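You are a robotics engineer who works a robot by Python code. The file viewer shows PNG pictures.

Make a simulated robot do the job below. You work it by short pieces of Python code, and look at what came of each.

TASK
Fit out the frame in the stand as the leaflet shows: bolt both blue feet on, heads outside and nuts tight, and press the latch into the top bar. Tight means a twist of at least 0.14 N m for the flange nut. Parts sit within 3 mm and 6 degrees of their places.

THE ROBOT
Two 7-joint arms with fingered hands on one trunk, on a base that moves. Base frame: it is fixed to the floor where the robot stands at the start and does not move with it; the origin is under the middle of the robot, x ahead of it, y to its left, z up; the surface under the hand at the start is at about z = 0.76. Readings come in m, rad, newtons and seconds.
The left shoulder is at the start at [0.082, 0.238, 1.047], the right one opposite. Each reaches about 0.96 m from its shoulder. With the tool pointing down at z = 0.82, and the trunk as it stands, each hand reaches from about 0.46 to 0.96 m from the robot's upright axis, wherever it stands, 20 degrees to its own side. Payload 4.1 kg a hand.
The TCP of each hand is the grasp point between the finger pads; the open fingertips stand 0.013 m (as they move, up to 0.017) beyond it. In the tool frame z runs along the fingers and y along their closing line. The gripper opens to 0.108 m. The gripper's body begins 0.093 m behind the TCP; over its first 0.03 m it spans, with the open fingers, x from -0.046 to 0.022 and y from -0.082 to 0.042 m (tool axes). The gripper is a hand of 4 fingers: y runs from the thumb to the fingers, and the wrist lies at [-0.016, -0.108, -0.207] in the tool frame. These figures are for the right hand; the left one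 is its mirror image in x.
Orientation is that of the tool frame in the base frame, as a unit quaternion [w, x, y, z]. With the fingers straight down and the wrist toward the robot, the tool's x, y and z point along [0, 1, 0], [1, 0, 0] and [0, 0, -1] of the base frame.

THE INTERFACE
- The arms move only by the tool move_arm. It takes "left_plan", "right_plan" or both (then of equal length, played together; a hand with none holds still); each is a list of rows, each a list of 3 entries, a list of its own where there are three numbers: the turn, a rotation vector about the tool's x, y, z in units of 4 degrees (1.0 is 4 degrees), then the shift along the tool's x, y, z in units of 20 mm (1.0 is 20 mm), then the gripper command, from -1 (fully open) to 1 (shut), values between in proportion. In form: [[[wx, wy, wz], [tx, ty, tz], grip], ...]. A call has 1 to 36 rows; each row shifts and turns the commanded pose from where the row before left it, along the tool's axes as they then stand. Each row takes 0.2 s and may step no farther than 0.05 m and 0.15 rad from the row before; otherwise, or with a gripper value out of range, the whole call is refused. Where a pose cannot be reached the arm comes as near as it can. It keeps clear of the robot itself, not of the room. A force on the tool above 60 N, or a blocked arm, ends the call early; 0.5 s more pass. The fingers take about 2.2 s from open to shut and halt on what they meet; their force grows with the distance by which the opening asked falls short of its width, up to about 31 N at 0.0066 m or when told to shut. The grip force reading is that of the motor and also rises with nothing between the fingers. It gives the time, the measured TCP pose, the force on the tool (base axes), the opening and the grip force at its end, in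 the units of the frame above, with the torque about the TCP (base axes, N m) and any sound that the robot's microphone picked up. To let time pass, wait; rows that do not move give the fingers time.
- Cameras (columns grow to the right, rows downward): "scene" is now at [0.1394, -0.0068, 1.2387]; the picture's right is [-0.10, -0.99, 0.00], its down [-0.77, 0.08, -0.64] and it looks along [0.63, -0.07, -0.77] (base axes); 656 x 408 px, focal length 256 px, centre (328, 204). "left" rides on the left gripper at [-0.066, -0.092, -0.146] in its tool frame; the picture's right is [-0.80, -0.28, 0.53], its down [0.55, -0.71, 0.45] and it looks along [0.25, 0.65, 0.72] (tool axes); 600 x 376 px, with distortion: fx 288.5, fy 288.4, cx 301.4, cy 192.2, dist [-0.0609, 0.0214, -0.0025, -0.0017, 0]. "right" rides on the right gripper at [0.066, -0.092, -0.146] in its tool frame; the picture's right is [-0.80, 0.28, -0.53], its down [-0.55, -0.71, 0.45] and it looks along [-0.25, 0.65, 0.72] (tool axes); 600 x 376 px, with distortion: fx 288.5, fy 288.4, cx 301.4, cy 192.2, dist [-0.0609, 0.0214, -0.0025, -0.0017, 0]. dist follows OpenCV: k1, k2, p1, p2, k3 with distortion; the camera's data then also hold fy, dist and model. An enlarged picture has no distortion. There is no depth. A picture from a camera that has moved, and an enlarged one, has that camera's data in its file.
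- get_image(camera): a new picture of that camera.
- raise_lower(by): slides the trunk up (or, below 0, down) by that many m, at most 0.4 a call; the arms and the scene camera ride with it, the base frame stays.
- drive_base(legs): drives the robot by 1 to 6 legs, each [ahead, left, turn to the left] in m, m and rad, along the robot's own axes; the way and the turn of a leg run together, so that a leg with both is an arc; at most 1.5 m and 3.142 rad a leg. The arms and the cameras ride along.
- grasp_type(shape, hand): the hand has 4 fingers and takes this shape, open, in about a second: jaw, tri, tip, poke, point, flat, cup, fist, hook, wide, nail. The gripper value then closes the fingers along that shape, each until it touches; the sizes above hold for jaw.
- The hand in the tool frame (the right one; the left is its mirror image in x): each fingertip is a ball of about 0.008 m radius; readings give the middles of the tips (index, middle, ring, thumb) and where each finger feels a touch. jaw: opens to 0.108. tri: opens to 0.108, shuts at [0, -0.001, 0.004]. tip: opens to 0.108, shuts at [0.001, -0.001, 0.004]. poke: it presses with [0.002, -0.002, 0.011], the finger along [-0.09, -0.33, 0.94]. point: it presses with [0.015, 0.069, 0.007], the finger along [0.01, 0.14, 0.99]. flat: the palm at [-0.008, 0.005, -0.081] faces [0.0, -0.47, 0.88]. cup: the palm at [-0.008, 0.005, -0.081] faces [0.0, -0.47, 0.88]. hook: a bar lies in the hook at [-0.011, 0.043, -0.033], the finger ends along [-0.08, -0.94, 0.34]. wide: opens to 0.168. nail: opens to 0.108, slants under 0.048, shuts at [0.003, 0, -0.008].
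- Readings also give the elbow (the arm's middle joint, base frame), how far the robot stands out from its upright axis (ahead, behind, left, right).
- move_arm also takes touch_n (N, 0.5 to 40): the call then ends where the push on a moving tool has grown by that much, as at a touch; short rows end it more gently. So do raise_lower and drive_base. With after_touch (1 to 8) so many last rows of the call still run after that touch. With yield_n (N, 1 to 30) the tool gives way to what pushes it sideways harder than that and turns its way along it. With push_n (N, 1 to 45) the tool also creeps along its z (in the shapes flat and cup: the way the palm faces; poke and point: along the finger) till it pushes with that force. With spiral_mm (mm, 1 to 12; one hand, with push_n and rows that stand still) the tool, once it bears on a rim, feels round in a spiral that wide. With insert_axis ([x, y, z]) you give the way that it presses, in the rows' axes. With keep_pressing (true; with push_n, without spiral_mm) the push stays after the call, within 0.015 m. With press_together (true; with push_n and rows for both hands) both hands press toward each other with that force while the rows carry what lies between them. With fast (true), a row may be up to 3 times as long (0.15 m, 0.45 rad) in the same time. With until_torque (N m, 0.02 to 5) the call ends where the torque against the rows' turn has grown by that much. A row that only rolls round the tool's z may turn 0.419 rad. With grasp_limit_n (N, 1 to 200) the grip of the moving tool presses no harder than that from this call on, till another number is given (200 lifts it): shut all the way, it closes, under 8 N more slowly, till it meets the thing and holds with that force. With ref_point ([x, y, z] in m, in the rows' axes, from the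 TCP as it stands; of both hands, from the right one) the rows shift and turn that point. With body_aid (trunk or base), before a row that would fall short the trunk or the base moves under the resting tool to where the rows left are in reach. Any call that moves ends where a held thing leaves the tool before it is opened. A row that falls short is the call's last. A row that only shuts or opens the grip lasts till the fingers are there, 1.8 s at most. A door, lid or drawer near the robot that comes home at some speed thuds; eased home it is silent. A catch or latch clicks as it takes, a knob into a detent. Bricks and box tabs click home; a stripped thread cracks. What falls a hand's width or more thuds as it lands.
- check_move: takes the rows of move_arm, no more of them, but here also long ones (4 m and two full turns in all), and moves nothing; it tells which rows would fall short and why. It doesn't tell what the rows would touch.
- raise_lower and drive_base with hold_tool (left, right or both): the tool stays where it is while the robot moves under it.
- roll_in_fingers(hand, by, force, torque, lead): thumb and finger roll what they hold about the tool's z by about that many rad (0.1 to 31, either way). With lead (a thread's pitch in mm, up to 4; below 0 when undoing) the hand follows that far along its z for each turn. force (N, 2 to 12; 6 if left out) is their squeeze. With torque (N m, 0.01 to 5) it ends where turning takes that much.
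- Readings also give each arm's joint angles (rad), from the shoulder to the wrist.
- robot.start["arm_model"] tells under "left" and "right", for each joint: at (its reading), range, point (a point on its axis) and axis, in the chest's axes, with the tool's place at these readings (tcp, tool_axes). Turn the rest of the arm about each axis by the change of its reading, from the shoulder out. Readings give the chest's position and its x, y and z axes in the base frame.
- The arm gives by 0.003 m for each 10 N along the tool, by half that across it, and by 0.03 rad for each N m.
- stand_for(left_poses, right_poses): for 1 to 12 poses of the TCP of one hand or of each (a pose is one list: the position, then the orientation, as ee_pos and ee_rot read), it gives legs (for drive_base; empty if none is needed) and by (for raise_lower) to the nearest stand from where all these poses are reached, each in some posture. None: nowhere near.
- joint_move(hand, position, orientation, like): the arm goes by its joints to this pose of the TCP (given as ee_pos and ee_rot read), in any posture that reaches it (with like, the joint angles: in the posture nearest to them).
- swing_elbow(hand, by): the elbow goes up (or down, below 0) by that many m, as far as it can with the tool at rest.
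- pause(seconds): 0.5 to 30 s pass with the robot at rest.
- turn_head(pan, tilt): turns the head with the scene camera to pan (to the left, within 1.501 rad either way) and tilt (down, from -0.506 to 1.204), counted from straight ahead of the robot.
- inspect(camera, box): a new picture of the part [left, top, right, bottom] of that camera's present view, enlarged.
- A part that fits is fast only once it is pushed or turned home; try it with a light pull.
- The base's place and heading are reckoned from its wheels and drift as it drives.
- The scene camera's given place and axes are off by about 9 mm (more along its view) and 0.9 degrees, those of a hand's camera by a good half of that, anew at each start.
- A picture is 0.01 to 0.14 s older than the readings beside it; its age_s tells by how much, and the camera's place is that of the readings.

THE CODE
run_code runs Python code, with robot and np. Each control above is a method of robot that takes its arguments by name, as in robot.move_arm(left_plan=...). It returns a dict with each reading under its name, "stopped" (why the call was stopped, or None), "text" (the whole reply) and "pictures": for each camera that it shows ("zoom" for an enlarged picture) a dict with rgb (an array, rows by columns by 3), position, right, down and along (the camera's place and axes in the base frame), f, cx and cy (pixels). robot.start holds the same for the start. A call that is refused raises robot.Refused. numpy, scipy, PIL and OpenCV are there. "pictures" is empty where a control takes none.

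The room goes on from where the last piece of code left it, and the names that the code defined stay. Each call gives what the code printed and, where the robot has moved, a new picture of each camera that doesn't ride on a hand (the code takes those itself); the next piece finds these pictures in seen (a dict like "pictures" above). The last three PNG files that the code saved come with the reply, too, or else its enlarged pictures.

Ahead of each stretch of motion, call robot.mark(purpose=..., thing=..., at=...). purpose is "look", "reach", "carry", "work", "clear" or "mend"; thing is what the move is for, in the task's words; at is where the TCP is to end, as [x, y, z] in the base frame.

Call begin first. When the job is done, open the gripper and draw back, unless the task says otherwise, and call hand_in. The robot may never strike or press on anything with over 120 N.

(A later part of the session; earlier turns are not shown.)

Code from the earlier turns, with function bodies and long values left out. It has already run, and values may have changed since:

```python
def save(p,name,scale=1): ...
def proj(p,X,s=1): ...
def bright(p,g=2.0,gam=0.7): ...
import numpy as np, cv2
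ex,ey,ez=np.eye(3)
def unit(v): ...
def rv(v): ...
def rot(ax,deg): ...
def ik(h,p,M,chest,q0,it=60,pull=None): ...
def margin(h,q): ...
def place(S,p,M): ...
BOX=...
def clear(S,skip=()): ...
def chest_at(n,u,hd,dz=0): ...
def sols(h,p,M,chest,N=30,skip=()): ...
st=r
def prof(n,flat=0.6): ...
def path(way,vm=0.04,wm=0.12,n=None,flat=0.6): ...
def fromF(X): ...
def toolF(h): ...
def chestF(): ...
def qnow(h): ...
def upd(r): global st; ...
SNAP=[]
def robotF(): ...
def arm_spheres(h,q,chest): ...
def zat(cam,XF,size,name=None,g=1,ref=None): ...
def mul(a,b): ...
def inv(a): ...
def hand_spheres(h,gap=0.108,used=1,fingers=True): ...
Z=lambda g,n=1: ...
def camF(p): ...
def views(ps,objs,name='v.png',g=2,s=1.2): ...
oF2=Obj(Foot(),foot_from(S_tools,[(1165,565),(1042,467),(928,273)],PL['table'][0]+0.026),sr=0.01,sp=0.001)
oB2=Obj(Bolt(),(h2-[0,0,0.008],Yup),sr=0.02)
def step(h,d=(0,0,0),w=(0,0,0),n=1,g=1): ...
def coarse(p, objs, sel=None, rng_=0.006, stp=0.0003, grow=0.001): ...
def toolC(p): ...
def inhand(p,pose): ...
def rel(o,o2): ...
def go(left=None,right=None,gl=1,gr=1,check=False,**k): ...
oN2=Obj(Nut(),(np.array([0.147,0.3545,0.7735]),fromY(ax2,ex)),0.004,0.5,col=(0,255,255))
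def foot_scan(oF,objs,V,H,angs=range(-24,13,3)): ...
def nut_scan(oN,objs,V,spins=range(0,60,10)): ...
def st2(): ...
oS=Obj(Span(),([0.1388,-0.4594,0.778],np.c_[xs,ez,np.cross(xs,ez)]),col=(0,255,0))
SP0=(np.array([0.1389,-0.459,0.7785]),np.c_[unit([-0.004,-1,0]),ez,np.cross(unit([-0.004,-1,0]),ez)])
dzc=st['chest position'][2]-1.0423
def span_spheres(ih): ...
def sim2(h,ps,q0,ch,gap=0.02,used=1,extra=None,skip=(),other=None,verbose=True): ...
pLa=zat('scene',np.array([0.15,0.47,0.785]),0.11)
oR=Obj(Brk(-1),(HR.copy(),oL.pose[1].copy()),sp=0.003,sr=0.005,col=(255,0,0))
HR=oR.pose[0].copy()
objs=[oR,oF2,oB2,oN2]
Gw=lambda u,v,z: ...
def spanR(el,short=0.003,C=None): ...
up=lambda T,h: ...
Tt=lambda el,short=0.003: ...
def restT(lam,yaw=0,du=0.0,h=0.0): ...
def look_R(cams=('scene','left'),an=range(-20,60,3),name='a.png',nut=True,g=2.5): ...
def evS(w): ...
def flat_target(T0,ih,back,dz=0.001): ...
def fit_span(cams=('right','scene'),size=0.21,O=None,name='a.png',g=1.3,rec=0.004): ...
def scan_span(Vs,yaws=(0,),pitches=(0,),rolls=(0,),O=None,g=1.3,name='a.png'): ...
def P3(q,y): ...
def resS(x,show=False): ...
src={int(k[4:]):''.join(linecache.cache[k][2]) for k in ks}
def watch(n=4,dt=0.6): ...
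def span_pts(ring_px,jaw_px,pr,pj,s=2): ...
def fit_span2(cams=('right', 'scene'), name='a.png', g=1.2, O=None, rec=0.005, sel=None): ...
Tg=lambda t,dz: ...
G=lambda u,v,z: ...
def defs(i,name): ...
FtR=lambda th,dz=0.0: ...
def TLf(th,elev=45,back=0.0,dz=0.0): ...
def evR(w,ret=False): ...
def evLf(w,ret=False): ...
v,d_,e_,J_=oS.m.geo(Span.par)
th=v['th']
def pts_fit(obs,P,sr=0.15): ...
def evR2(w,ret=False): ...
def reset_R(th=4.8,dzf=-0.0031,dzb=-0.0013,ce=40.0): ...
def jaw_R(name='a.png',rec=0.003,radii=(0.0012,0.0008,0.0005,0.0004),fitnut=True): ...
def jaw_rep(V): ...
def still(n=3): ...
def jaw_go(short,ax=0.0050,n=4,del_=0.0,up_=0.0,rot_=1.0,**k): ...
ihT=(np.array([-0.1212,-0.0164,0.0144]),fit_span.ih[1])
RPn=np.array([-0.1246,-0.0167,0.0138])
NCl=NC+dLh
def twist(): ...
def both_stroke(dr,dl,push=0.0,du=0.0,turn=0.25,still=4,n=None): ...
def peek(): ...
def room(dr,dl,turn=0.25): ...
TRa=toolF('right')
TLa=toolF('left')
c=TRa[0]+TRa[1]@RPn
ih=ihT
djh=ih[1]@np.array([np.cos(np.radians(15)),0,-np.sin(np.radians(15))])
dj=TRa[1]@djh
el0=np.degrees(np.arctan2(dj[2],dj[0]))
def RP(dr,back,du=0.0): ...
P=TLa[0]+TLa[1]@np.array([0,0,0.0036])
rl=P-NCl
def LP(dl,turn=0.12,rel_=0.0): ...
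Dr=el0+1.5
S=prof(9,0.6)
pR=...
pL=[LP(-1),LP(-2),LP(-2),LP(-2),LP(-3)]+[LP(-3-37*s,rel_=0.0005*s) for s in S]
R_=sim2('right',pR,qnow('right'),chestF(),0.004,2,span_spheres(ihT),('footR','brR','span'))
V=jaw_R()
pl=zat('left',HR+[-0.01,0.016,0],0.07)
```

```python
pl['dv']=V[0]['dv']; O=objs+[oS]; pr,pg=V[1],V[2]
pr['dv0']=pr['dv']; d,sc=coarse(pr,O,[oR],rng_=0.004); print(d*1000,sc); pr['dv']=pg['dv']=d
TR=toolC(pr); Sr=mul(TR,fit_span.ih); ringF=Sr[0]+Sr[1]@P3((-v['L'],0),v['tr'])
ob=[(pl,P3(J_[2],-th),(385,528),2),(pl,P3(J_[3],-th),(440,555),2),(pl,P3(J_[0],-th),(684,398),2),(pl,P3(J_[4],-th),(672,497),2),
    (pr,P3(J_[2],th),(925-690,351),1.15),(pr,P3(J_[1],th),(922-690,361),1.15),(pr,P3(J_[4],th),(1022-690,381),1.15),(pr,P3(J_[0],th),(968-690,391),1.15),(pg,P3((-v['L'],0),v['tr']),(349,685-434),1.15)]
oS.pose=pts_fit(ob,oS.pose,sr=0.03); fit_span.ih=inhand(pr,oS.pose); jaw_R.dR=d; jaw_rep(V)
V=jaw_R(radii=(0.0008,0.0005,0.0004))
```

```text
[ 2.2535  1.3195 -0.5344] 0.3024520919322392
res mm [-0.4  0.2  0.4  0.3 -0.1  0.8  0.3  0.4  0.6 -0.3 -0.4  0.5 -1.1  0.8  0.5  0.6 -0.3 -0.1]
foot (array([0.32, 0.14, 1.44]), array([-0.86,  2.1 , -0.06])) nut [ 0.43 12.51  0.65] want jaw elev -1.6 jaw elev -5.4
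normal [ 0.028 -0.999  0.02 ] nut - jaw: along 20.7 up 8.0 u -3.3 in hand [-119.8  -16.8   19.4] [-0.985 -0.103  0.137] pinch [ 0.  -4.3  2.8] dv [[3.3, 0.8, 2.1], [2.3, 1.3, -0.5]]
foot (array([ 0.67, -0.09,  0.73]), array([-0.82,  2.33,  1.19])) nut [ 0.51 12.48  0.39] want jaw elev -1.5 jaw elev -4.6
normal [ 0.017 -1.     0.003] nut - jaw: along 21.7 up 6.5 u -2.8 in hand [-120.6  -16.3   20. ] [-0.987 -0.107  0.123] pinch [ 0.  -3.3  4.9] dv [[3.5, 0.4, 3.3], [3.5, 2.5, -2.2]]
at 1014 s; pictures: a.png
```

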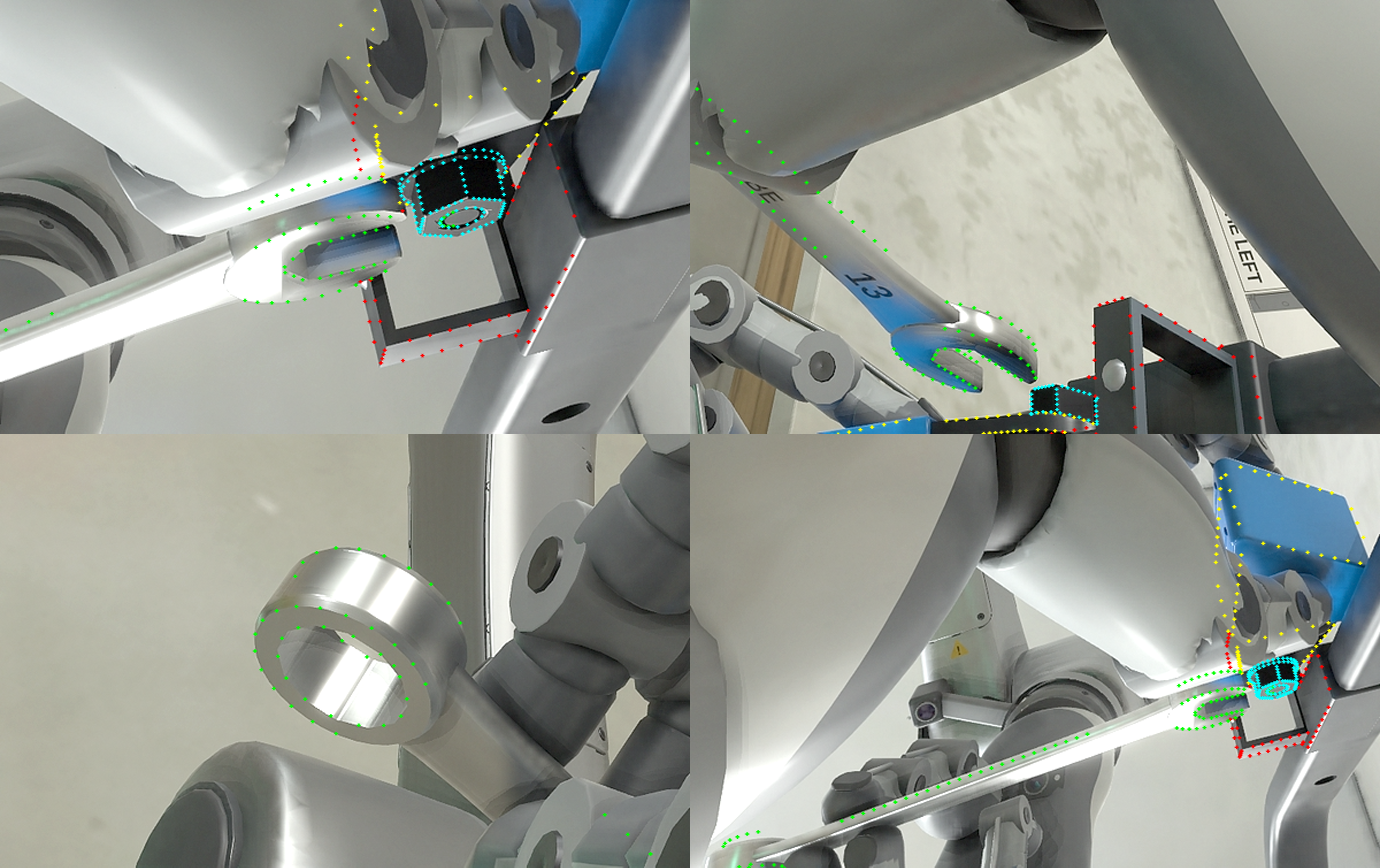

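```python
def jaw_go2(shorts,ax=0.0048,up_=0.0,lift=0.0):
    ce=np.degrees(np.arctan2(oN2.pose[1][2,0],oN2.pose[1][0,0]))%60-30; T0=mul(oS.pose,inv(fit_span.ih)); w=[T0]+[mul(spanR(15-ce,s_,oN2.pose[0]+ey*ax+[0,0,up_]),inv(fit_span.ih)) for s_ in shorts]
    ps=path(w[:2],n=3)+sum([path([a_,b_],n=3) for a_,b_ in zip(w[1:],w[2:])],[]); ps+=[ps[-1]]*3; TLa=toolF('left')
    r=go(right=(T0,ps),left=(TLa,[(TLa[0]+[0,0,lift*min(1,(i+1)/2)],TLa[1]) for i in range(len(ps))]),gl=1,gr=1); st2(); twist(); return r
r=jaw_go2([0.019,0.011]); V=jaw_R(radii=(0.0008,0.0005,0.0004),fitnut=False); pl=zat('left',HR+[-0.01,0.016,0],0.07); save(bright(pl,1.6),'b.png',2)
```

```text
left gap 0.0221 grip 20.0 F [-1.9  0.6 -4.2] T [-0.046 -0.056  0.   ] touch [[-0.0009, 0.0141, 0.0052], None, None, [0.0, -0.0115, 0.0035]]
right gap 0.0 grip 12.5 F [-0.1 -0.2 -0.9] T [ 0.004  0.022 -0.02 ] touch [[0.0097, 0.002, 0.004], [-0.0093, -0.001, 0.0043], None, [-0.0003, -0.0035, 0.0042]]
1016.2 None []
spanner F [ 0.24  0.45 -0.04] twist -0.009 (force only 0.003) | holder F [-1.96  0.95 -3.75] radial 3.9 twist -0.044 (force only -0.100) foot angle 3.4 []
foot (array([0.35, 0.16, 0.53]), array([-0.95,  2.16,  1.38])) nut [ 0.5  12.42  0.5 ] want jaw elev -1.5 jaw elev -1.8
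normal [ 0.006 -1.    -0.008] nut - jaw: along 10.2 up -0.4 u 0.2 in hand [-120.4  -15.6   20. ] [-0.987 -0.098  0.129] pinch [ 0.  -3.6  4.3] dv [[3.4, 0.7, 2.9], [3.9, 2.5, -2.2]]
at 1016 s; pictures: scene, a.png, b.png
```

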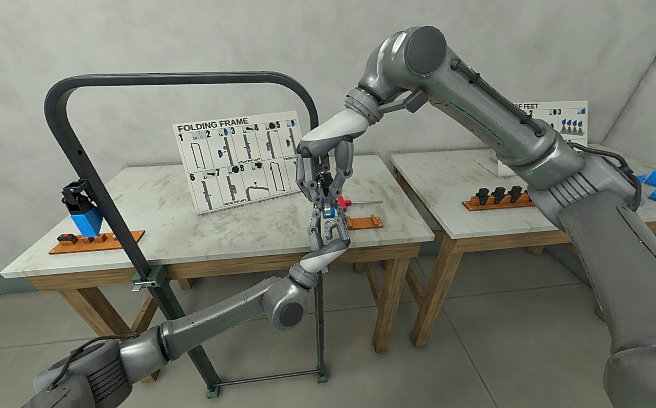

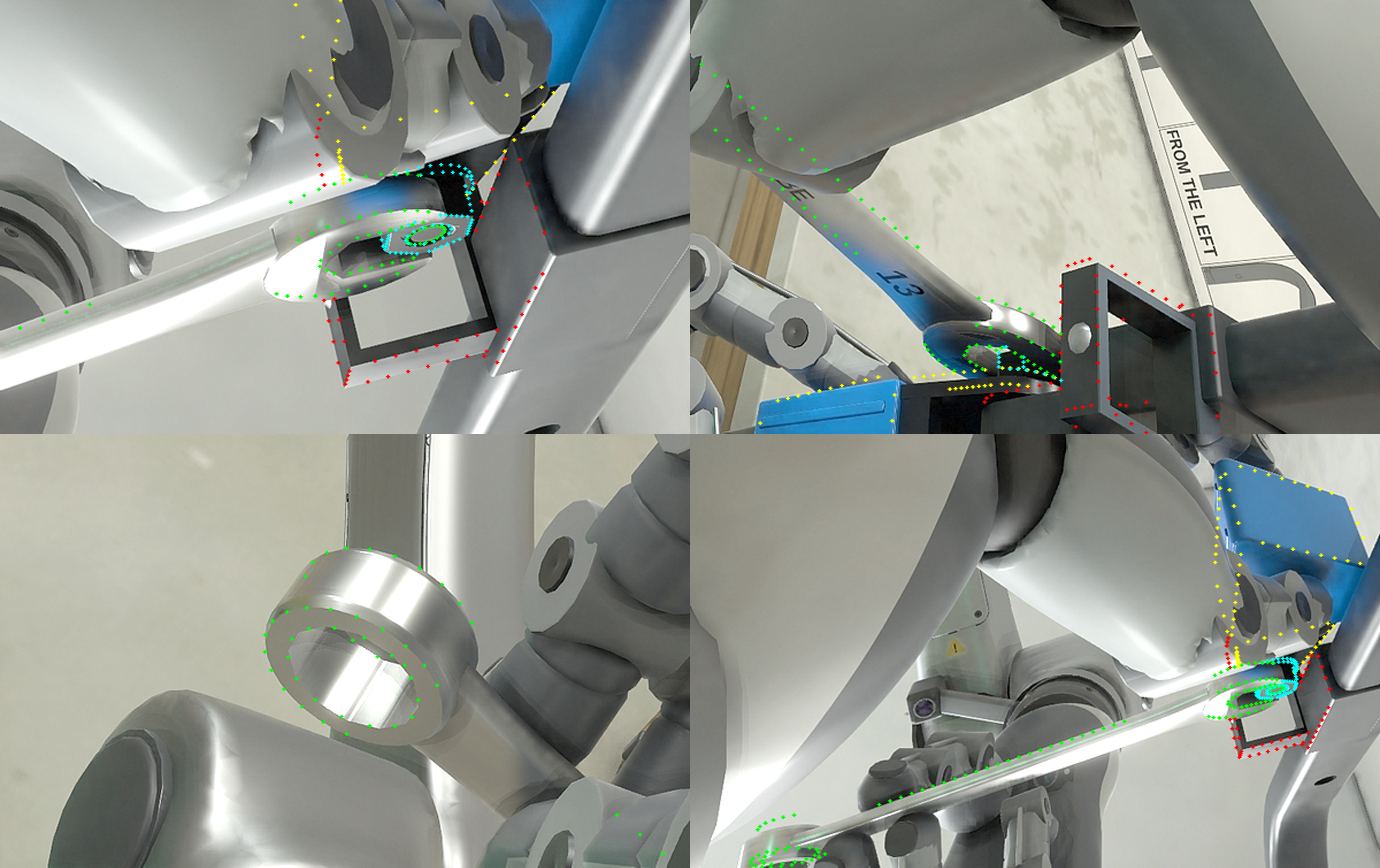

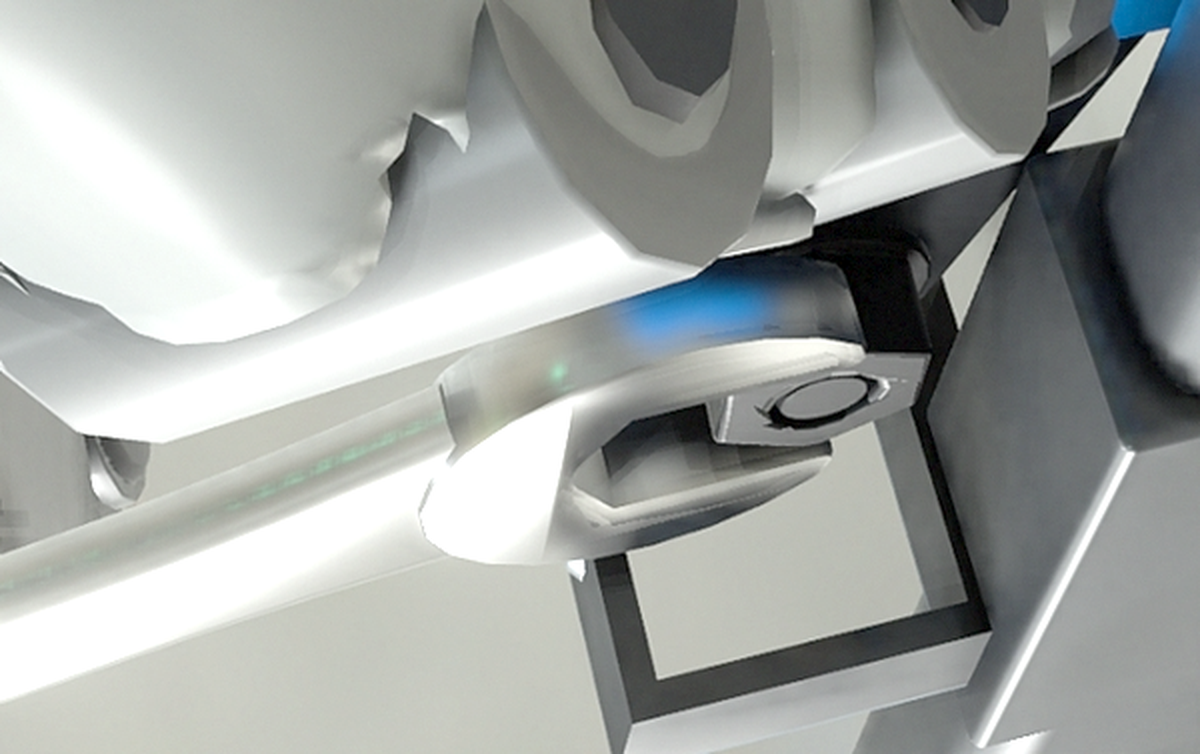

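```python
dj=np.array([np.cos(np.radians(-1.5)),0,np.sin(np.radians(-1.5))])
upd(robot.move_arm(right_plan=step('right',dj*0.007,n=3,g=1)+Z(1,3),left_plan=Z(1,3)+step('left',(0,0,0.001),n=1,g=1)+Z(1,2))); st2()
ihT=fit_span.ih; RPn=ihT[0]+ihT[1]@np.array([np.cos(np.radians(15)),0,-np.sin(np.radians(15))])*0.0033; twist(); pl,pr=peek()
for a_ in [(20,25),(22,35)]: room(*a_,0.1)
```

```text
left gap 0.0214 grip 20.0 F [-0.2 -1.7 -2.6] T [0.067 0.02  0.02 ] touch [[-0.0009, 0.0158, 0.0036], None, None, [0.0, -0.0114, 0.0021]]
right gap 0.0 grip 11.8 F [ 0.4  1.  -0.9] T [0.03 0.04 0.03] touch [[0.0107, 0.0013, 0.0041], [-0.0084, -0.0019, 0.0037], None, [0.0003, -0.0043, 0.0039]]
1017.9 None []
spanner F [-0.03  0.11 -0.11] twist -0.008 (force only -0.015) | holder F [-0.03 -0.38 -2.76] radial 2.8 twist -0.014 (force only 0.006) foot angle 2.9 []
20 25 0.1 mutual 0.028 margins 0.27 0.82 [ 1.26  0.94 -0.67  2.25  1.75 -1.29 -0.17] left arm 0.071 clR
22 35 0.1 mutual 0.022 margins 0.24 0.78 [ 1.25  0.95 -0.67  2.28  1.71 -1.28 -0.16] left arm 0.079 clR
at 1018 s; pictures: scene, a.png
```

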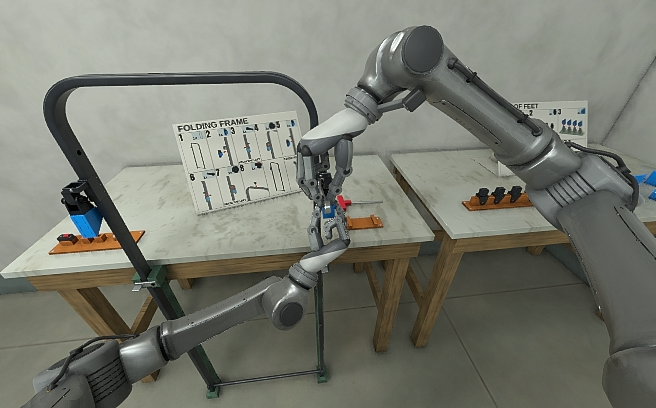

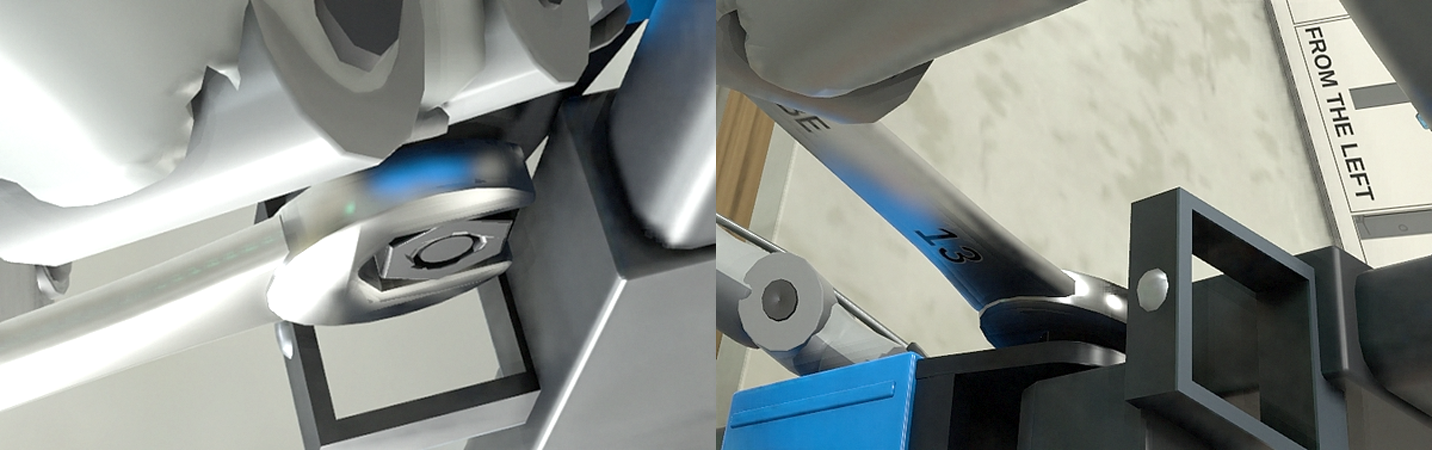

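```python
r=both_stroke(21,22,push=0.0012,du=-0.0003,turn=0.15); pl,pr=peek()
```

```text
left gap 0.0221 grip 19.9 F [  2.9   0.5 -10.4] T [ 0.003  0.126 -0.07 ] touch [[-0.0023, 0.0138, 0.0036], None, None, [-0.0004, -0.0129, 0.0026]]
right gap 0.0001 grip 12.0 F [-0.5  0.9  0.9] T [-0.012  0.038 -0.01 ] touch [[0.0099, 0.0026, 0.0041], [-0.0087, -0.0003, 0.0038], None, [-0.0001, -0.004, 0.0041]]
1021.0 None []
spanner F [-0.92 -0.12  1.88] twist 0.246 (force only 0.242) | holder F [ 3.47  0.82 -9.52] radial 7.5 twist 0.267 (force only 0.394) foot angle 22.3 []
[[0.0095, 0.0062, 0.0045], [-0.0091, 0.0055, 0.0037], [-0.0268, -0.0048, -0.0703], [0.0012, -0.0104, 0.0027]] [[-0.002, 0.0173, 0.0037], [0.0097, -0.0018, -0.065], [0.0272, -0.0038, -0.0709], [0.0, -0.0167, 0.0019]]
at 1021 s; pictures: scene, a.png
```

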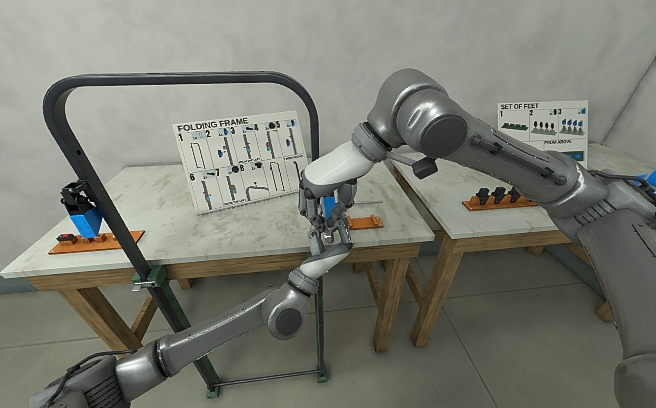

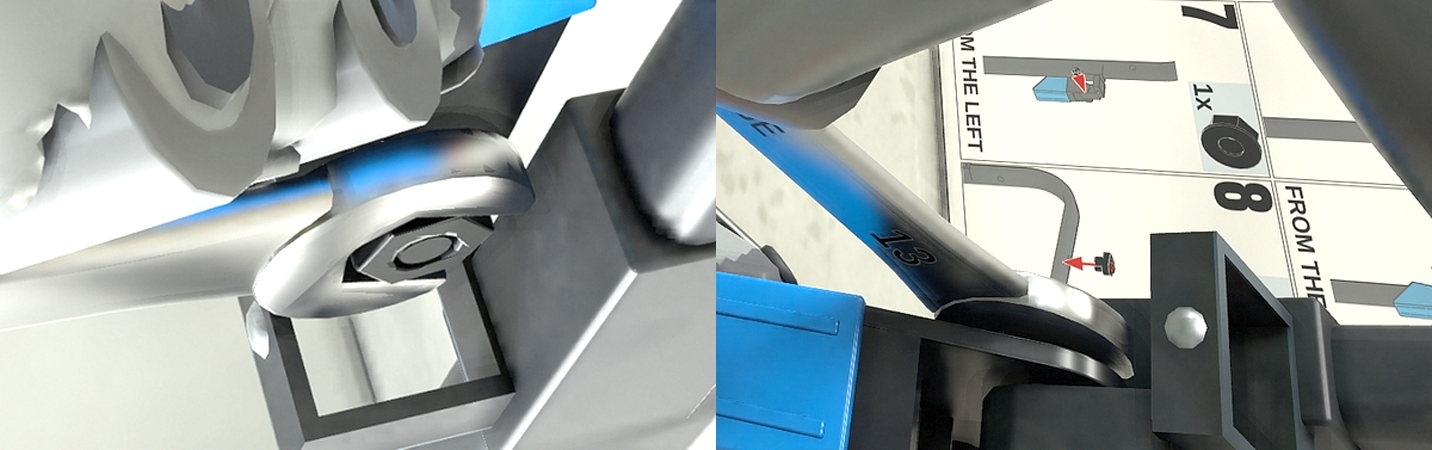

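```python
TRa=toolF('right'); TLa=toolF('left'); c=TRa[0]+TRa[1]@RPn; ih=ihT
djh=ih[1]@np.array([np.cos(np.radians(15)),0,-np.sin(np.radians(15))]); dj=TRa[1]@djh; print(np.degrees(np.arctan2(dj[2],dj[0])))
P=TLa[0]+TLa[1]@np.array([0,0,0.0036]); rl=P-NCl; S=prof(6,0.6)
pR=[RP(2,0),RP(3.5,0.001),RP(3.5,0.005),RP(3.5,0.010),RP(3.5,0.016,0.0004)]+[RP(3.5+10*s,0.016+0.028*s,0.0005) for s in S]
pL=[LP(-1.5),LP(-3),LP(-3),LP(-3),LP(-3.5)]+[LP(-3.5-17*s,turn=0.3*s+0.12*(1-s),rel_=0.0052*s**2) for s in S]
R_=sim2('right',pR,qnow('right'),chestF(),0.004,2,span_spheres(ihT),('footR','brR','span')); L_=sim2('left',pL,qnow('left'),chestF(),0.026,1,None,('footR',),other=[r_['S'] for r_ in R_])
robot.mark(purpose='clear',thing='right nut',at=fromF(pR[-1][0]).tolist())
r=go(left=(TLa,pL+[pL[-1]]*2),right=(TRa,pR+[pR[-1]]*2),gl=1,gr=1,check=True); st2(); twist(); print(st['right_fingertips'])
reset_R(th=1.0,dzf=0.0,dzb=-0.001,ce=50)
def look_R2(cams=('left',),name='a.png',an=range(-6,10,2),nut=True):
    V=[]
    for k in cams: V+=[zat(k,HR+[0,0.008,0],0.08),zat(k,HR+[0,0,-0.035],0.18)]
    for p,q in zip(V[::2],V[1::2]): p['sv']=q['sv']=0.003; p['dv0']=jaw_R.dL if p['cam']=='left' else np.zeros(3); p['dv0'],sc=coarse(p,objs,[oR],rng_=0.004); q['dv0']=p['dv0']
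    foot_scan(oF2,objs,V[1::2],HR,angs=an)
    if nut: nut_scan(oN2,objs,V[::2])
    oF2.sp=0.002; oN2.sp=0.001; oB2.sp=0.001; efit2([(V,objs)],grow=-0.004,verbose=False); views(V,objs,name,g=1.7,s=1.1)
    print('foot',rel(oF2,oR),'head',((oB2.pose[0]-oR.pose[0])*1000).round(2),'nut',((oN2.pose[0]-oR.pose[0])*1000).round(2),'corner elev',(np.degrees(np.arctan2(oN2.pose[1][2,0],oN2.pose[1][0,0]))%60).round(1),[(p['dv']*1000).round(1).tolist() for p in V[::2]]); return V
V=look_R2()
```

```text
19.033337110986295
right n 11 err 0.0002 margin 0.25 arm (0.114, 'legR', 1) hand (0.104, 'legR', 0) obj (0.008, 'legR', 0) body 0.224 mutual 9.000 maxdq 0.04 q end [ 1.3   0.93 -0.61  2.2   1.98 -1.35 -0.06]
left n 11 err 0.0002 margin 0.82 arm (0.049, 'clR', 10) hand (0.003, 'legR', 10) obj (9.0, '', 0) body 0.264 mutual 0.021 maxdq 0.03 q end [ 0.77  0.48 -1.09  1.56 -1.96 -0.76  0.58]
every row is in reach
left gap 0.0211 grip 19.6 F [-0.6 -1.9  0.5] T [ 0.051  0.005 -0.02 ] touch [[-0.0009, 0.0139, 0.004], None, None, [-0.0003, -0.0142, 0.0017]]
right gap 0.0001 grip 12.3 F [-0.9  0.2 -1. ] T [0.002 0.063 0.01 ] touch [[0.0092, 0.0027, 0.0042], [-0.0094, 0.0002, 0.0042], None, [-0.0005, -0.0034, 0.0039]]
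1024.1 None []
spanner F [ 0.   -0.1  -0.08] twist 0.019 (force only -0.010) | holder F [-0.23 -1.09  0.17] radial -0.2 twist -0.019 (force only -0.014) foot angle 3.5 []
[[0.0095, 0.0062, 0.0045], [-0.0097, 0.0051, 0.0039], [-0.0268, -0.0048, -0.0703], [0.0012, -0.0104, 0.0027]]
foot (array([-0.06,  0.38,  0.14]), array([-1.25,  1.9 ,  0.48])) head [ -0.1 -12.3  -1. ] nut [ 0.65 13.18 -1.18] corner elev 0.0 [[1.8, 0.1, 0.8]]
at 1024 s; pictures: scene, a.png
```

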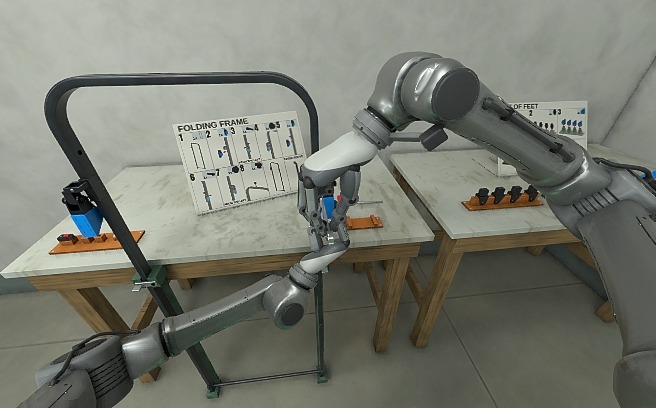

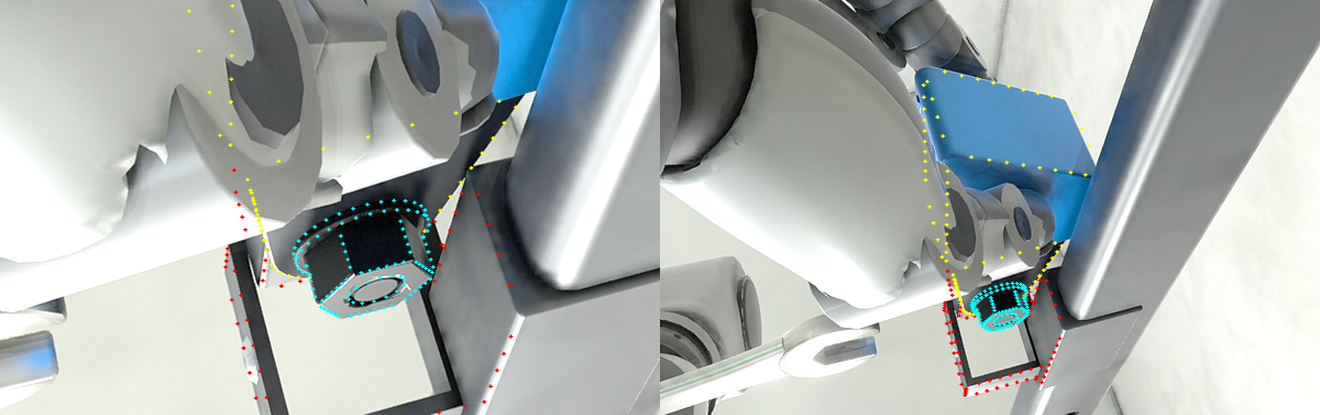

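```python
Vs=fit_span2(cams=('right',),rec=0.006,name='a.png',g=1.4); ihT=fit_span.ih; spS=span_spheres(ihT); ch=chestF(); qR1=qnow('right'); print(BOX['rest'],SP0)
BOX.pop('span',None)
for lam in (22,30):
  for du in (-0.03,0.02):
    for yaw in (0,12,-12):
        P=restT(lam,yaw,du); Tg=mul(P,inv(ihT)); 
        ss=sols('right',*Tg,ch,N=14); 
        out=[]
        for s_ in ss:
            q=s_['q'] if isinstance(s_,dict) else [x for x in s_ if isinstance(x,np.ndarray) and len(x)==7][0]
            Sa=arm_spheres('right',q,ch); out.append((round(float(min(margin('right',q),0.4)*0.1+clear(Sa)[0]),3),round(float(margin('right',q)),2),round(float(clear(Sa)[0]),3),clear(Sa)[1],q.round(2).tolist()))
        print(lam,du,yaw,Tg[0].round(3),sorted(out)[-1:] )
```

```text
sc 0.82 0.73 pinch point in hand [ 0.  -2.9  5.3] jaw [-120.2  -15.5   23.7] axis [-0.983 -0.103  0.151] normal [ 0.095 -0.994 -0.057] jaw at [-0.0433 -0.2392  0.9852]
([0.108, -0.447, 0.75], [0.172, -0.323, 0.7765]) (array([ 0.1389, -0.459 ,  0.7785]), array([[-0.004,  0.   , -1.   ],
       [-1.   ,  0.   ,  0.004],
       [ 0.   ,  1.   ,  0.   ]]))
22 -0.03 0 [ 0.139 -0.366  0.787] [(0.086, 0.22, 0.064, 'brR', [1.49, 0.68, -1.45, 0.89, -1.64, 1.2, -2.78])]
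22 -0.03 12 [ 0.113 -0.367  0.787] [(0.067, 0.08, 0.059, 'footR', [1.38, 0.74, -1.24, 1.05, -1.77, 1.26, -2.93])]
22 -0.03 -12 [ 0.165 -0.369  0.787] [(0.112, 0.32, 0.08, 'brR', [1.62, 0.58, -1.85, 0.7, -1.29, 1.1, -2.69])]
22 0.02 0 [ 0.139 -0.316  0.787] [(0.055, 0.26, 0.029, 'brR', [1.67, 0.58, -1.87, 0.85, -1.28, 1.04, -2.74])]
22 0.02 12 [ 0.113 -0.317  0.787] [(0.029, 0.14, 0.015, 'brR', [1.62, 0.67, -1.72, 1.01, -1.41, 1.04, -2.86])]
22 0.02 -12 [ 0.165 -0.319  0.787] [(0.086, 0.34, 0.052, 'brR', [1.41, 0.47, -1.05, 0.66, -2.03, 1.39, -2.66])]
30 -0.03 0 [ 0.14  -0.366  0.786] [(0.059, 0.46, 0.019, 'brR', [1.79, 0.53, -2.11, 1.08, 2.08, -0.98, 0.53])]
30 -0.03 12 [ 0.115 -0.367  0.786] [(0.072, 0.02, 0.07, 'brR', [1.87, 0.54, -2.55, 0.95, -0.47, 0.85, 2.98])]
30 -0.03 -12 [ 0.166 -0.37   0.786] [(0.119, 0.08, 0.111, 'brR', [1.56, 0.45, -1.8, 0.36, -1.18, 1.29, -2.92])]
30 0.02 0 [ 0.14  -0.316  0.786] [(0.069, 0.09, 0.06, 'brR', [1.52, 0.48, -1.46, 0.58, -1.53, 1.33, -2.91])]
30 0.02 12 [ 0.115 -0.317  0.786] [(0.028, 0.17, 0.011, 'footR', [1.21, -0.23, 0.87, 1.16, 2.42, 1.81, 2.43])]
30 0.02 -12 [ 0.166 -0.32   0.786] [(0.098, 0.11, 0.087, 'brR', [1.5, 0.33, -1.12, 0.26, -1.86, 1.41, -2.9])]
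at 1024 s; pictures: a.png
```

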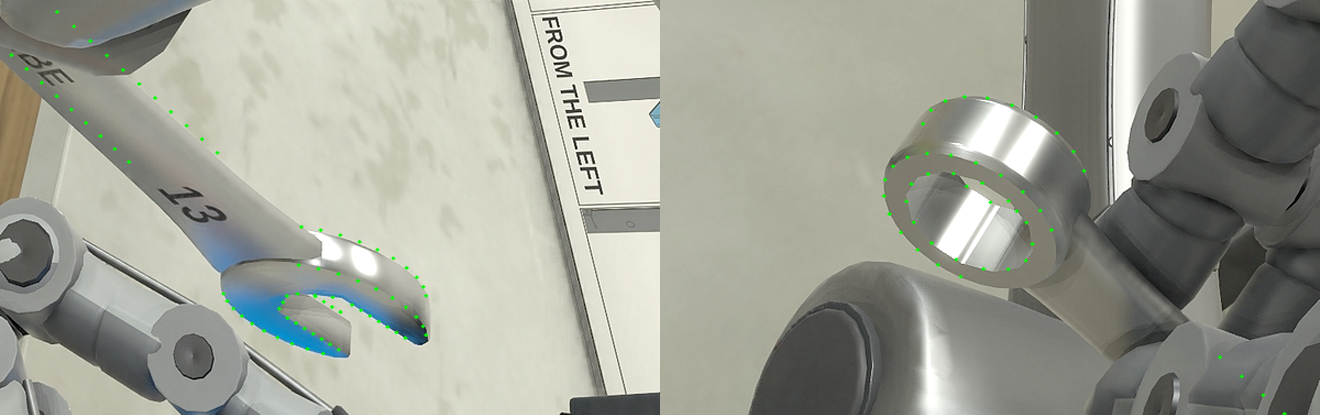

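```python
def restP(lam,yaw=0,du=0.0,n0=0.130,h=0.0):
    Rz=rot(ez,yaw); x=Rz@(-ey); y=Rz@np.array([-np.cos(np.radians(lam)),0,np.sin(np.radians(lam))]); z=np.cross(x,y); upv=-z
    mid=np.array([n0,-0.384+du,0.7765+h]); return (mid+x*0.075+upv*0.0068+y*0.001,np.c_[x,y,z])
res_=[]
for lam in (20,28):
  for du in (-0.031,0.02):
    for yaw in (0,-10,-18):
      for n0 in (0.128,):
        Tg=mul(restP(lam,yaw,du,n0),inv(ihT)); best=[]
        for j3 in (-2.2,-1.7,-1.2,-0.7,-0.2):
            q,e=ik('right',*Tg,ch,np.array([1.5,0.6,j3,1.1,2.0+(j3+2)*-0.5,-1.1,0.5]),it=60)
            if e>0.001: continue
            Sa=arm_spheres('right',q,ch); best.append((round(float(clear(Sa)[0]),3),round(float(margin('right',q)),2),q.round(2).tolist()))
        print(lam,du,yaw,'hand',round(float(clear(place(hand_spheres('right',0.01,2),*Tg),('rest','table'))[0]),3),sorted(best)[-2:])
```

```text
20 -0.031 0 hand 0.023 [(0.005, 0.81, [1.47, 0.75, -1.49, 1.41, 1.31, -1.2, 0.86]), (0.007, 0.67, [1.7, 0.73, -1.89, 1.41, 1.55, -0.94, 0.9])]
20 -0.031 -10 hand 0.035 [(0.001, 0.76, [1.48, 0.72, -1.5, 1.35, 1.3, -1.25, 1.01]), (0.003, 0.66, [1.7, 0.69, -1.9, 1.36, 1.56, -0.99, 1.05])]
20 -0.031 -18 hand 0.041 [(0.002, 0.72, [1.48, 0.69, -1.51, 1.3, 1.31, -1.29, 1.12]), (0.003, 0.65, [1.71, 0.67, -1.92, 1.3, 1.59, -1.03, 1.15])]
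20 0.02 0 hand -0.001 [(-0.039, 0.68, [1.72, 0.64, -1.88, 1.37, 1.56, -0.96, 0.96]), (-0.039, 0.79, [1.5, 0.66, -1.5, 1.37, 1.31, -1.22, 0.92])]
20 0.02 -10 hand 0.022 [(-0.038, 0.67, [1.72, 0.6, -1.9, 1.31, 1.58, -1.01, 1.1]), (-0.034, 0.35, [1.17, 0.43, -0.82, 1.23, 0.78, -1.65, 0.82])]
20 0.02 -18 hand 0.041 [(-0.031, 0.49, [1.32, 0.53, -1.15, 1.22, 1.04, -1.52, 1.07]), (-0.029, 0.33, [1.19, 0.4, -0.83, 1.18, 0.76, -1.68, 0.92])]
28 -0.031 0 hand 0.039 [(0.011, 0.7, [1.47, 0.66, -1.45, 1.21, 1.45, -1.3, 0.69]), (0.011, 0.77, [1.66, 0.65, -1.8, 1.21, 1.72, -1.1, 0.69])]
28 -0.031 -10 hand 0.039 [(0.017, 0.42, [1.81, 0.54, -2.15, 1.11, 2.05, -0.95, 0.74]), (0.017, 0.68, [1.49, 0.64, -1.46, 1.15, 1.46, -1.33, 0.83])]
28 -0.031 -18 hand 0.039 [(0.023, 0.74, [1.66, 0.6, -1.83, 1.09, 1.75, -1.15, 0.93]), (0.024, 0.41, [1.8, 0.52, -2.16, 1.06, 2.08, -0.98, 0.84])]
28 0.02 0 hand 0.024 [(-0.015, 0.5, [1.34, 0.51, -1.12, 1.14, 1.19, -1.51, 0.69]), (-0.014, 0.46, [1.82, 0.48, -2.11, 1.13, 2.03, -0.94, 0.66])]
28 0.02 -10 hand 0.039 [(-0.006, 0.47, [1.35, 0.48, -1.1, 1.08, 1.16, -1.54, 0.82]), (-0.006, 0.48, [1.36, 0.49, -1.13, 1.08, 1.19, -1.53, 0.82])]
28 0.02 -18 hand 0.039 [(0.001, 0.45, [1.35, 0.46, -1.1, 1.02, 1.15, -1.56, 0.92]), (0.001, 0.46, [1.37, 0.47, -1.13, 1.02, 1.18, -1.54, 0.93])]
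at 1024 s; pictures: none, as the robot has not moved
```

```python
print(robotF(),dzc,st['trunk travel left (down, up)'],st['stands out']); print(ch[0] if isinstance(ch,tuple) else ch)
Tg=mul(restP(28,-10,-0.031,0.128),inv(ihT)); q,e=ik('right',*Tg,ch,np.array([1.66,0.6,-1.83,1.09,1.75,-1.15,0.93]),it=60); Sa=arm_spheres('right',q,ch)
print(np.c_[Sa,[clear(Sa[i:i+1])[0] for i in range(len(Sa))]].round(3))
rb=robotF()
for du in (-0.031,0.02):
 for dn,duu,hd,dz in [(0,0,0,0.1),(0,0,0,0.2),(0,0,0,-0.1),(0,-0.1,0,0),(0,-0.2,0,0),(0.08,-0.1,0,0),(0.08,0,0,0),(0.08,0,0,0.1),(0,0,15,0),(0,0,-15,0),(0.08,-0.2,0,0.05)]:
    c_=chest_at(rb[0]+dn,rb[1]+duu,rb[2]+hd,dzc+dz); Tg=mul(restP(28,-10,du,0.128),inv(ihT)); best=[]
    for j3 in (-2.2,-1.7,-1.2,-0.7,-0.2):
        q,e=ik('right',*Tg,c_,np.array([1.5,0.6,j3,1.1,2.0+(j3+2)*-0.5,-1.1,0.5]),it=60)
        if e<0.001: Sa=arm_spheres('right',q,c_); best.append((round(float(clear(Sa)[0]),3),round(float(margin('right',q)),2),q.round(2).tolist()))
    print(du,(dn,duu,hd,dz),sorted(best)[-1:])
```

```text
(np.float64(-0.6241277400991964), np.float64(-0.1828612912786573), np.float64(-0.7700816231780524)) 0.007600000000000051 [-0.548, 0.392] [0.638, 0.289, 0.429, 0.537]
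[-0.6198 -0.1855  1.0411]
[[-0.535 -0.42   1.064  0.065  0.472]
 [-0.463 -0.442  1.077  0.064  0.413]
 [-0.39  -0.464  1.09   0.063  0.36 ]
 [-0.318 -0.486  1.103  0.062  0.315]
 [-0.246 -0.508  1.117  0.061  0.281]
 [-0.174 -0.53   1.13   0.06   0.262]
 [-0.164 -0.505  1.115  0.07   0.221]
 [-0.164 -0.505  1.115  0.062  0.229]
 [-0.115 -0.481  1.102  0.056  0.189]
 [-0.067 -0.458  1.088  0.05   0.155]
 [-0.067 -0.458  1.088  0.048  0.157]
 [-0.041 -0.435  1.075  0.047  0.128]
 [-0.015 -0.412  1.061  0.045  0.101]
 [ 0.011 -0.389  1.048  0.044  0.076]
 [ 0.037 -0.365  1.034  0.043  0.052]
 [ 0.063 -0.342  1.02   0.041  0.037]
 [ 0.089 -0.319  1.007  0.04   0.032]
 [ 0.081 -0.311  1.004  0.044  0.016]
 [ 0.101 -0.33   1.01   0.044  0.044]
 [ 0.121 -0.349  1.016  0.044  0.072]
 [ 0.141 -0.368  1.022  0.044  0.1  ]
 [ 0.135 -0.363  1.02   0.042  0.094]
 [ 0.146 -0.368  0.967  0.042  0.106]]
-0.031 (0, 0, 0, 0.1) [(0.017, 0.63, [1.19, 0.48, -1.12, 1.0, 1.07, -1.38, 0.73])]
-0.031 (0, 0, 0, 0.2) [(0.022, 0.55, [1.06, 0.2, -0.73, 0.58, 0.67, -1.27, 0.47])]
-0.031 (0, 0, 0, -0.1) [(0.017, 0.46, [1.92, 0.59, -2.1, 1.1, 2.11, -1.09, 0.68])]
-0.031 (0, -0.1, 0, 0) [(0.018, 0.67, [1.52, 0.44, -1.48, 1.02, 1.46, -1.34, 0.9])]
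-0.031 (0, -0.2, 0, 0) [(0.017, 0.56, [1.58, 0.16, -1.47, 0.7, 1.49, -1.36, 0.86])]
-0.031 (0.08, -0.1, 0, 0) [(0.03, 0.69, [1.76, 0.61, -1.88, 1.51, 1.65, -1.07, 1.22])]
-0.031 (0.08, 0, 0, 0) [(0.025, 0.66, [1.72, 0.8, -1.91, 1.6, 1.62, -1.04, 1.11])]
-0.031 (0.08, 0, 0, 0.1) [(0.028, 0.59, [1.59, 0.71, -1.98, 1.52, 1.5, -0.91, 1.17])]
-0.031 (0, 0, 15, 0) [(0.02, 0.71, [1.35, 1.09, -1.45, 1.5, 1.43, -1.3, 0.98])]
-0.031 (0, 0, -15, 0) []
-0.031 (0.08, -0.2, 0, 0.05) [(0.033, 0.69, [1.71, 0.35, -1.87, 1.3, 1.66, -1.07, 1.27])]
0.02 (0, 0, 0, 0.1) [(-0.007, 0.81, [1.38, 0.45, -1.52, 0.98, 1.39, -1.2, 0.86])]
0.02 (0, 0, 0, 0.2) [(-0.011, 0.6, [1.35, 0.24, -1.84, 0.63, 1.67, -0.95, 0.72])]
0.02 (0, 0, 0, -0.1) [(-0.006, 0.74, [1.79, 0.58, -1.76, 1.09, 1.81, -1.27, 0.82])]
0.02 (0, -0.1, 0, 0) [(-0.005, 0.4, [1.34, 0.19, -0.89, 0.83, 0.91, -1.61, 0.77])]
0.02 (0, -0.2, 0, 0) []
0.02 (0.08, -0.1, 0, 0) [(-0.012, 0.71, [1.77, 0.5, -1.86, 1.44, 1.68, -1.09, 1.24])]
0.02 (0.08, 0, 0, 0) [(-0.013, 0.67, [1.74, 0.71, -1.89, 1.57, 1.63, -1.05, 1.17])]
0.02 (0.08, 0, 0, 0.1) [(-0.006, 0.27, [0.91, 0.38, -0.74, 1.39, 0.68, -1.73, 0.82])]
0.02 (0, 0, 15, 0) [(-0.01, 0.22, [1.88, 0.83, -2.35, 1.45, 1.98, -0.79, 0.97])]
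0.02 (0, 0, -15, 0) []
0.02 (0.08, -0.2, 0, 0.05) [(-0.011, 0.62, [1.71, 0.22, -1.84, 1.16, 1.69, -1.11, 1.26])]
at 1024 s; pictures: none, as the robot has not moved
```

```python
def ih_level(k):   # the in-hand pose after the droop is pressed back by k degrees about the pinch
    pv=ihT[0]-ihT[1][:,0]*(ihT[0][0]/ihT[1][0,0]); Rm=rv(ihT[1][:,1]*np.radians(k)); return (pv+Rm@(ihT[0]-pv),Rm@ihT[1])
print(ih_level(9)[0],ih_level(9)[1][:,0])
out=[]
for lam in (28,33,38):
  for yaw in (0,-6,-12):
    for k in (9,14):
        Tg=mul(restP(lam,yaw,-0.031,0.132),inv(ih_level(k))); best=[]
        for j3 in (-2.2,-1.7,-1.2):
            q,e=ik('right',*Tg,ch,np.array([1.5,0.6,j3,1.1,2.0+(j3+2)*-0.5,-1.1,0.5]),it=60)
            if e<0.001: Sa=arm_spheres('right',q,ch); best.append((round(float(clear(Sa)[0]),3),round(float(margin('right',q)),2),q.round(2).tolist()))
        print(lam,yaw,k,Tg[0].round(3),Tg[1][:,2].round(2),sorted(best)[-1:])
```

```text
[-0.1217 -0.0146  0.0046] [-0.9954 -0.0953 -0.005 ]
28 0 9 [ 0.139 -0.367  0.787] [-0.42  0.01 -0.91] [(0.038, 0.83, [1.62, 0.7, -1.74, 1.2, 1.78, -1.05, 0.69])]
28 0 14 [ 0.139 -0.368  0.787] [-0.42  0.09 -0.9 ] [(0.052, 0.86, [1.6, 0.73, -1.71, 1.21, 1.81, -1.01, 0.7])]
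28 -6 9 [ 0.144 -0.369  0.787] [-0.42  0.05 -0.91] [(0.039, 0.81, [1.62, 0.69, -1.76, 1.18, 1.77, -1.05, 0.8])]
28 -6 14 [ 0.144 -0.369  0.787] [-0.4   0.14 -0.9 ] [(0.052, 0.84, [1.61, 0.73, -1.73, 1.21, 1.8, -1.0, 0.82])]
28 -12 9 [ 0.149 -0.37   0.787] [-0.41  0.09 -0.91] [(0.04, 0.79, [1.63, 0.68, -1.77, 1.17, 1.77, -1.05, 0.9])]
28 -12 14 [ 0.149 -0.37   0.787] [-0.39  0.18 -0.9 ] [(0.052, 0.81, [1.62, 0.72, -1.75, 1.2, 1.79, -1.0, 0.93])]
33 0 9 [ 0.14  -0.367  0.786] [-0.5   0.01 -0.87] [(0.05, 0.57, [1.73, 0.57, -2.0, 1.0, 2.16, -1.03, 0.49])]
33 0 14 [ 0.14  -0.368  0.786] [-0.49  0.09 -0.86] [(0.062, 0.71, [1.43, 0.66, -1.33, 1.06, 1.61, -1.3, 0.64])]
33 -6 9 [ 0.145 -0.369  0.786] [-0.49  0.06 -0.87] [(0.053, 0.55, [1.73, 0.56, -2.02, 0.98, 2.16, -1.03, 0.58])]
33 -6 14 [ 0.145 -0.369  0.786] [-0.48  0.14 -0.86] [(0.064, 0.57, [1.72, 0.6, -2.0, 1.01, 2.2, -0.99, 0.6])]
33 -12 9 [ 0.15  -0.37   0.786] [-0.48  0.11 -0.87] [(0.056, 0.53, [1.73, 0.56, -2.04, 0.96, 2.17, -1.03, 0.68])]
33 -12 14 [ 0.15  -0.371  0.786] [-0.46  0.19 -0.86] [(0.065, 0.54, [1.73, 0.6, -2.03, 1.0, 2.2, -0.97, 0.71])]
38 0 9 [ 0.141 -0.367  0.785] [-0.57  0.01 -0.82] [(0.068, 0.63, [1.67, 0.49, -1.94, 0.78, 2.2, -1.2, 0.38])]
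38 0 14 [ 0.141 -0.368  0.785] [-0.57  0.09 -0.82] [(0.08, 0.62, [1.66, 0.52, -1.92, 0.8, 2.24, -1.17, 0.4])]
38 -6 9 [ 0.146 -0.369  0.785] [-0.57  0.06 -0.82] [(0.072, 0.72, [1.58, 0.53, -1.66, 0.8, 1.93, -1.29, 0.54])]
38 -6 14 [ 0.146 -0.369  0.785] [-0.55  0.15 -0.82] [(0.083, 0.61, [1.67, 0.53, -1.94, 0.79, 2.25, -1.15, 0.5])]
38 -12 9 [ 0.15  -0.37   0.785] [-0.56  0.12 -0.82] [(0.076, 0.72, [1.58, 0.53, -1.67, 0.78, 1.93, -1.28, 0.63])]
38 -12 14 [ 0.15  -0.371  0.785] [-0.54  0.21 -0.82] [(0.085, 0.61, [1.67, 0.53, -1.96, 0.8, 2.26, -1.14, 0.6])]
at 1024 s; pictures: none, as the robot has not moved
```

```python
print(pLa['cam'],pLa['rgb'].shape,camF(pLa)['position'].round(3),pLa['f']); save(bright(pLa,1.5),'a.png',2)
ps_=zat('scene',np.array([0.15,0.47,0.785]),0.12); save(bright(ps_,1.5),'b.png',2)
print([ (i,[l[:160] for l in s_.split('\n') if 'pLa' in l][:2]) for i,s_ in src.items() if 'pLa' in s_ and i<339])
for i,p in enumerate(SNAP):
    pc=camF(p); out=[]
    for X in ([0.15,0.47,0.785],[0.034,0.041,1.216]):
        uv=proj(pc,np.array(X))[0]; z=(np.array(X)-pc['position'])@pc['along']; H,Wd=p['rgb'].shape[:2]
        out.append((round(float(z/pc['f']*1000),3) if z>0 and 0<uv[0]<Wd and 0<uv[1]<H else None))
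    print(i,p['cam'],p['rgb'].shape,pc['position'].round(2),out)
```

```text
scene (408, 656, 3) [-0.538  0.378  1.278] 4087.8
[(271, ["pN=zat('scene',oN2.pose[0],0.055); pLa=zat('scene',np.array([0.15,0.47,0.785]),0.11); pF=zat('scene',HL+[0,0,-0.03],0.2)", 'VN2=[pN]; VLa=[pLa]'])]
0 scene (1222, 1965, 3) [-0.25 -0.13  1.28] [1.129, 0.388]
1 left (1125, 1794, 3) [-0.04  0.25  1.17] [0.581, None]
2 right (1125, 1794, 3) [ 0.19 -0.02  1.13] [None, None]
3 right (1125, 1794, 3) [ 0.12 -0.38  1.12] [None, None]
4 scene (1222, 1965, 3) [-0.25 -0.13  1.28] [1.131, 0.391]
5 scene (408, 656, 3) [-0.24 -0.18  1.25] [2.64, None]
6 scene (1222, 1965, 3) [-0.45 -0.19  1.28] [1.32, 0.579]
7 left (1125, 1794, 3) [-0.24  0.19  1.18] [0.742, None]
8 right (1125, 1794, 3) [-0.07 -0.44  1.12] [None, None]
9 left (1125, 1794, 3) [0.2  0.01 0.96] [0.54, None]
10 scene (1222, 1965, 3) [-0.52  0.34  1.27] [1.062, 0.68]
11 left (1125, 1794, 3) [-0.19  0.45  0.84] [None, 0.711]
12 right (1125, 1794, 3) [-0.25  0.04  1.12] [None, None]
13 scene (1222, 1965, 3) [-0.45 -0.02  1.28] [0.916, 0.556]
14 right (1125, 1794, 3) [-0.16 -0.33  0.96] [None, None]
15 scene (1222, 1965, 3) [-0.54  0.38  1.28] [1.088, 0.706]
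16 right (1125, 1794, 3) [-0.18  0.46  1.03] [0.363, None]
17 left (1125, 1794, 3) [-0.26  0.7   0.8 ] [None, None]
18 scene (1222, 1965, 3) [-0.49 -0.2   1.28] [0.957, 0.575]
at 1024 s; pictures: a.png, b.png
```

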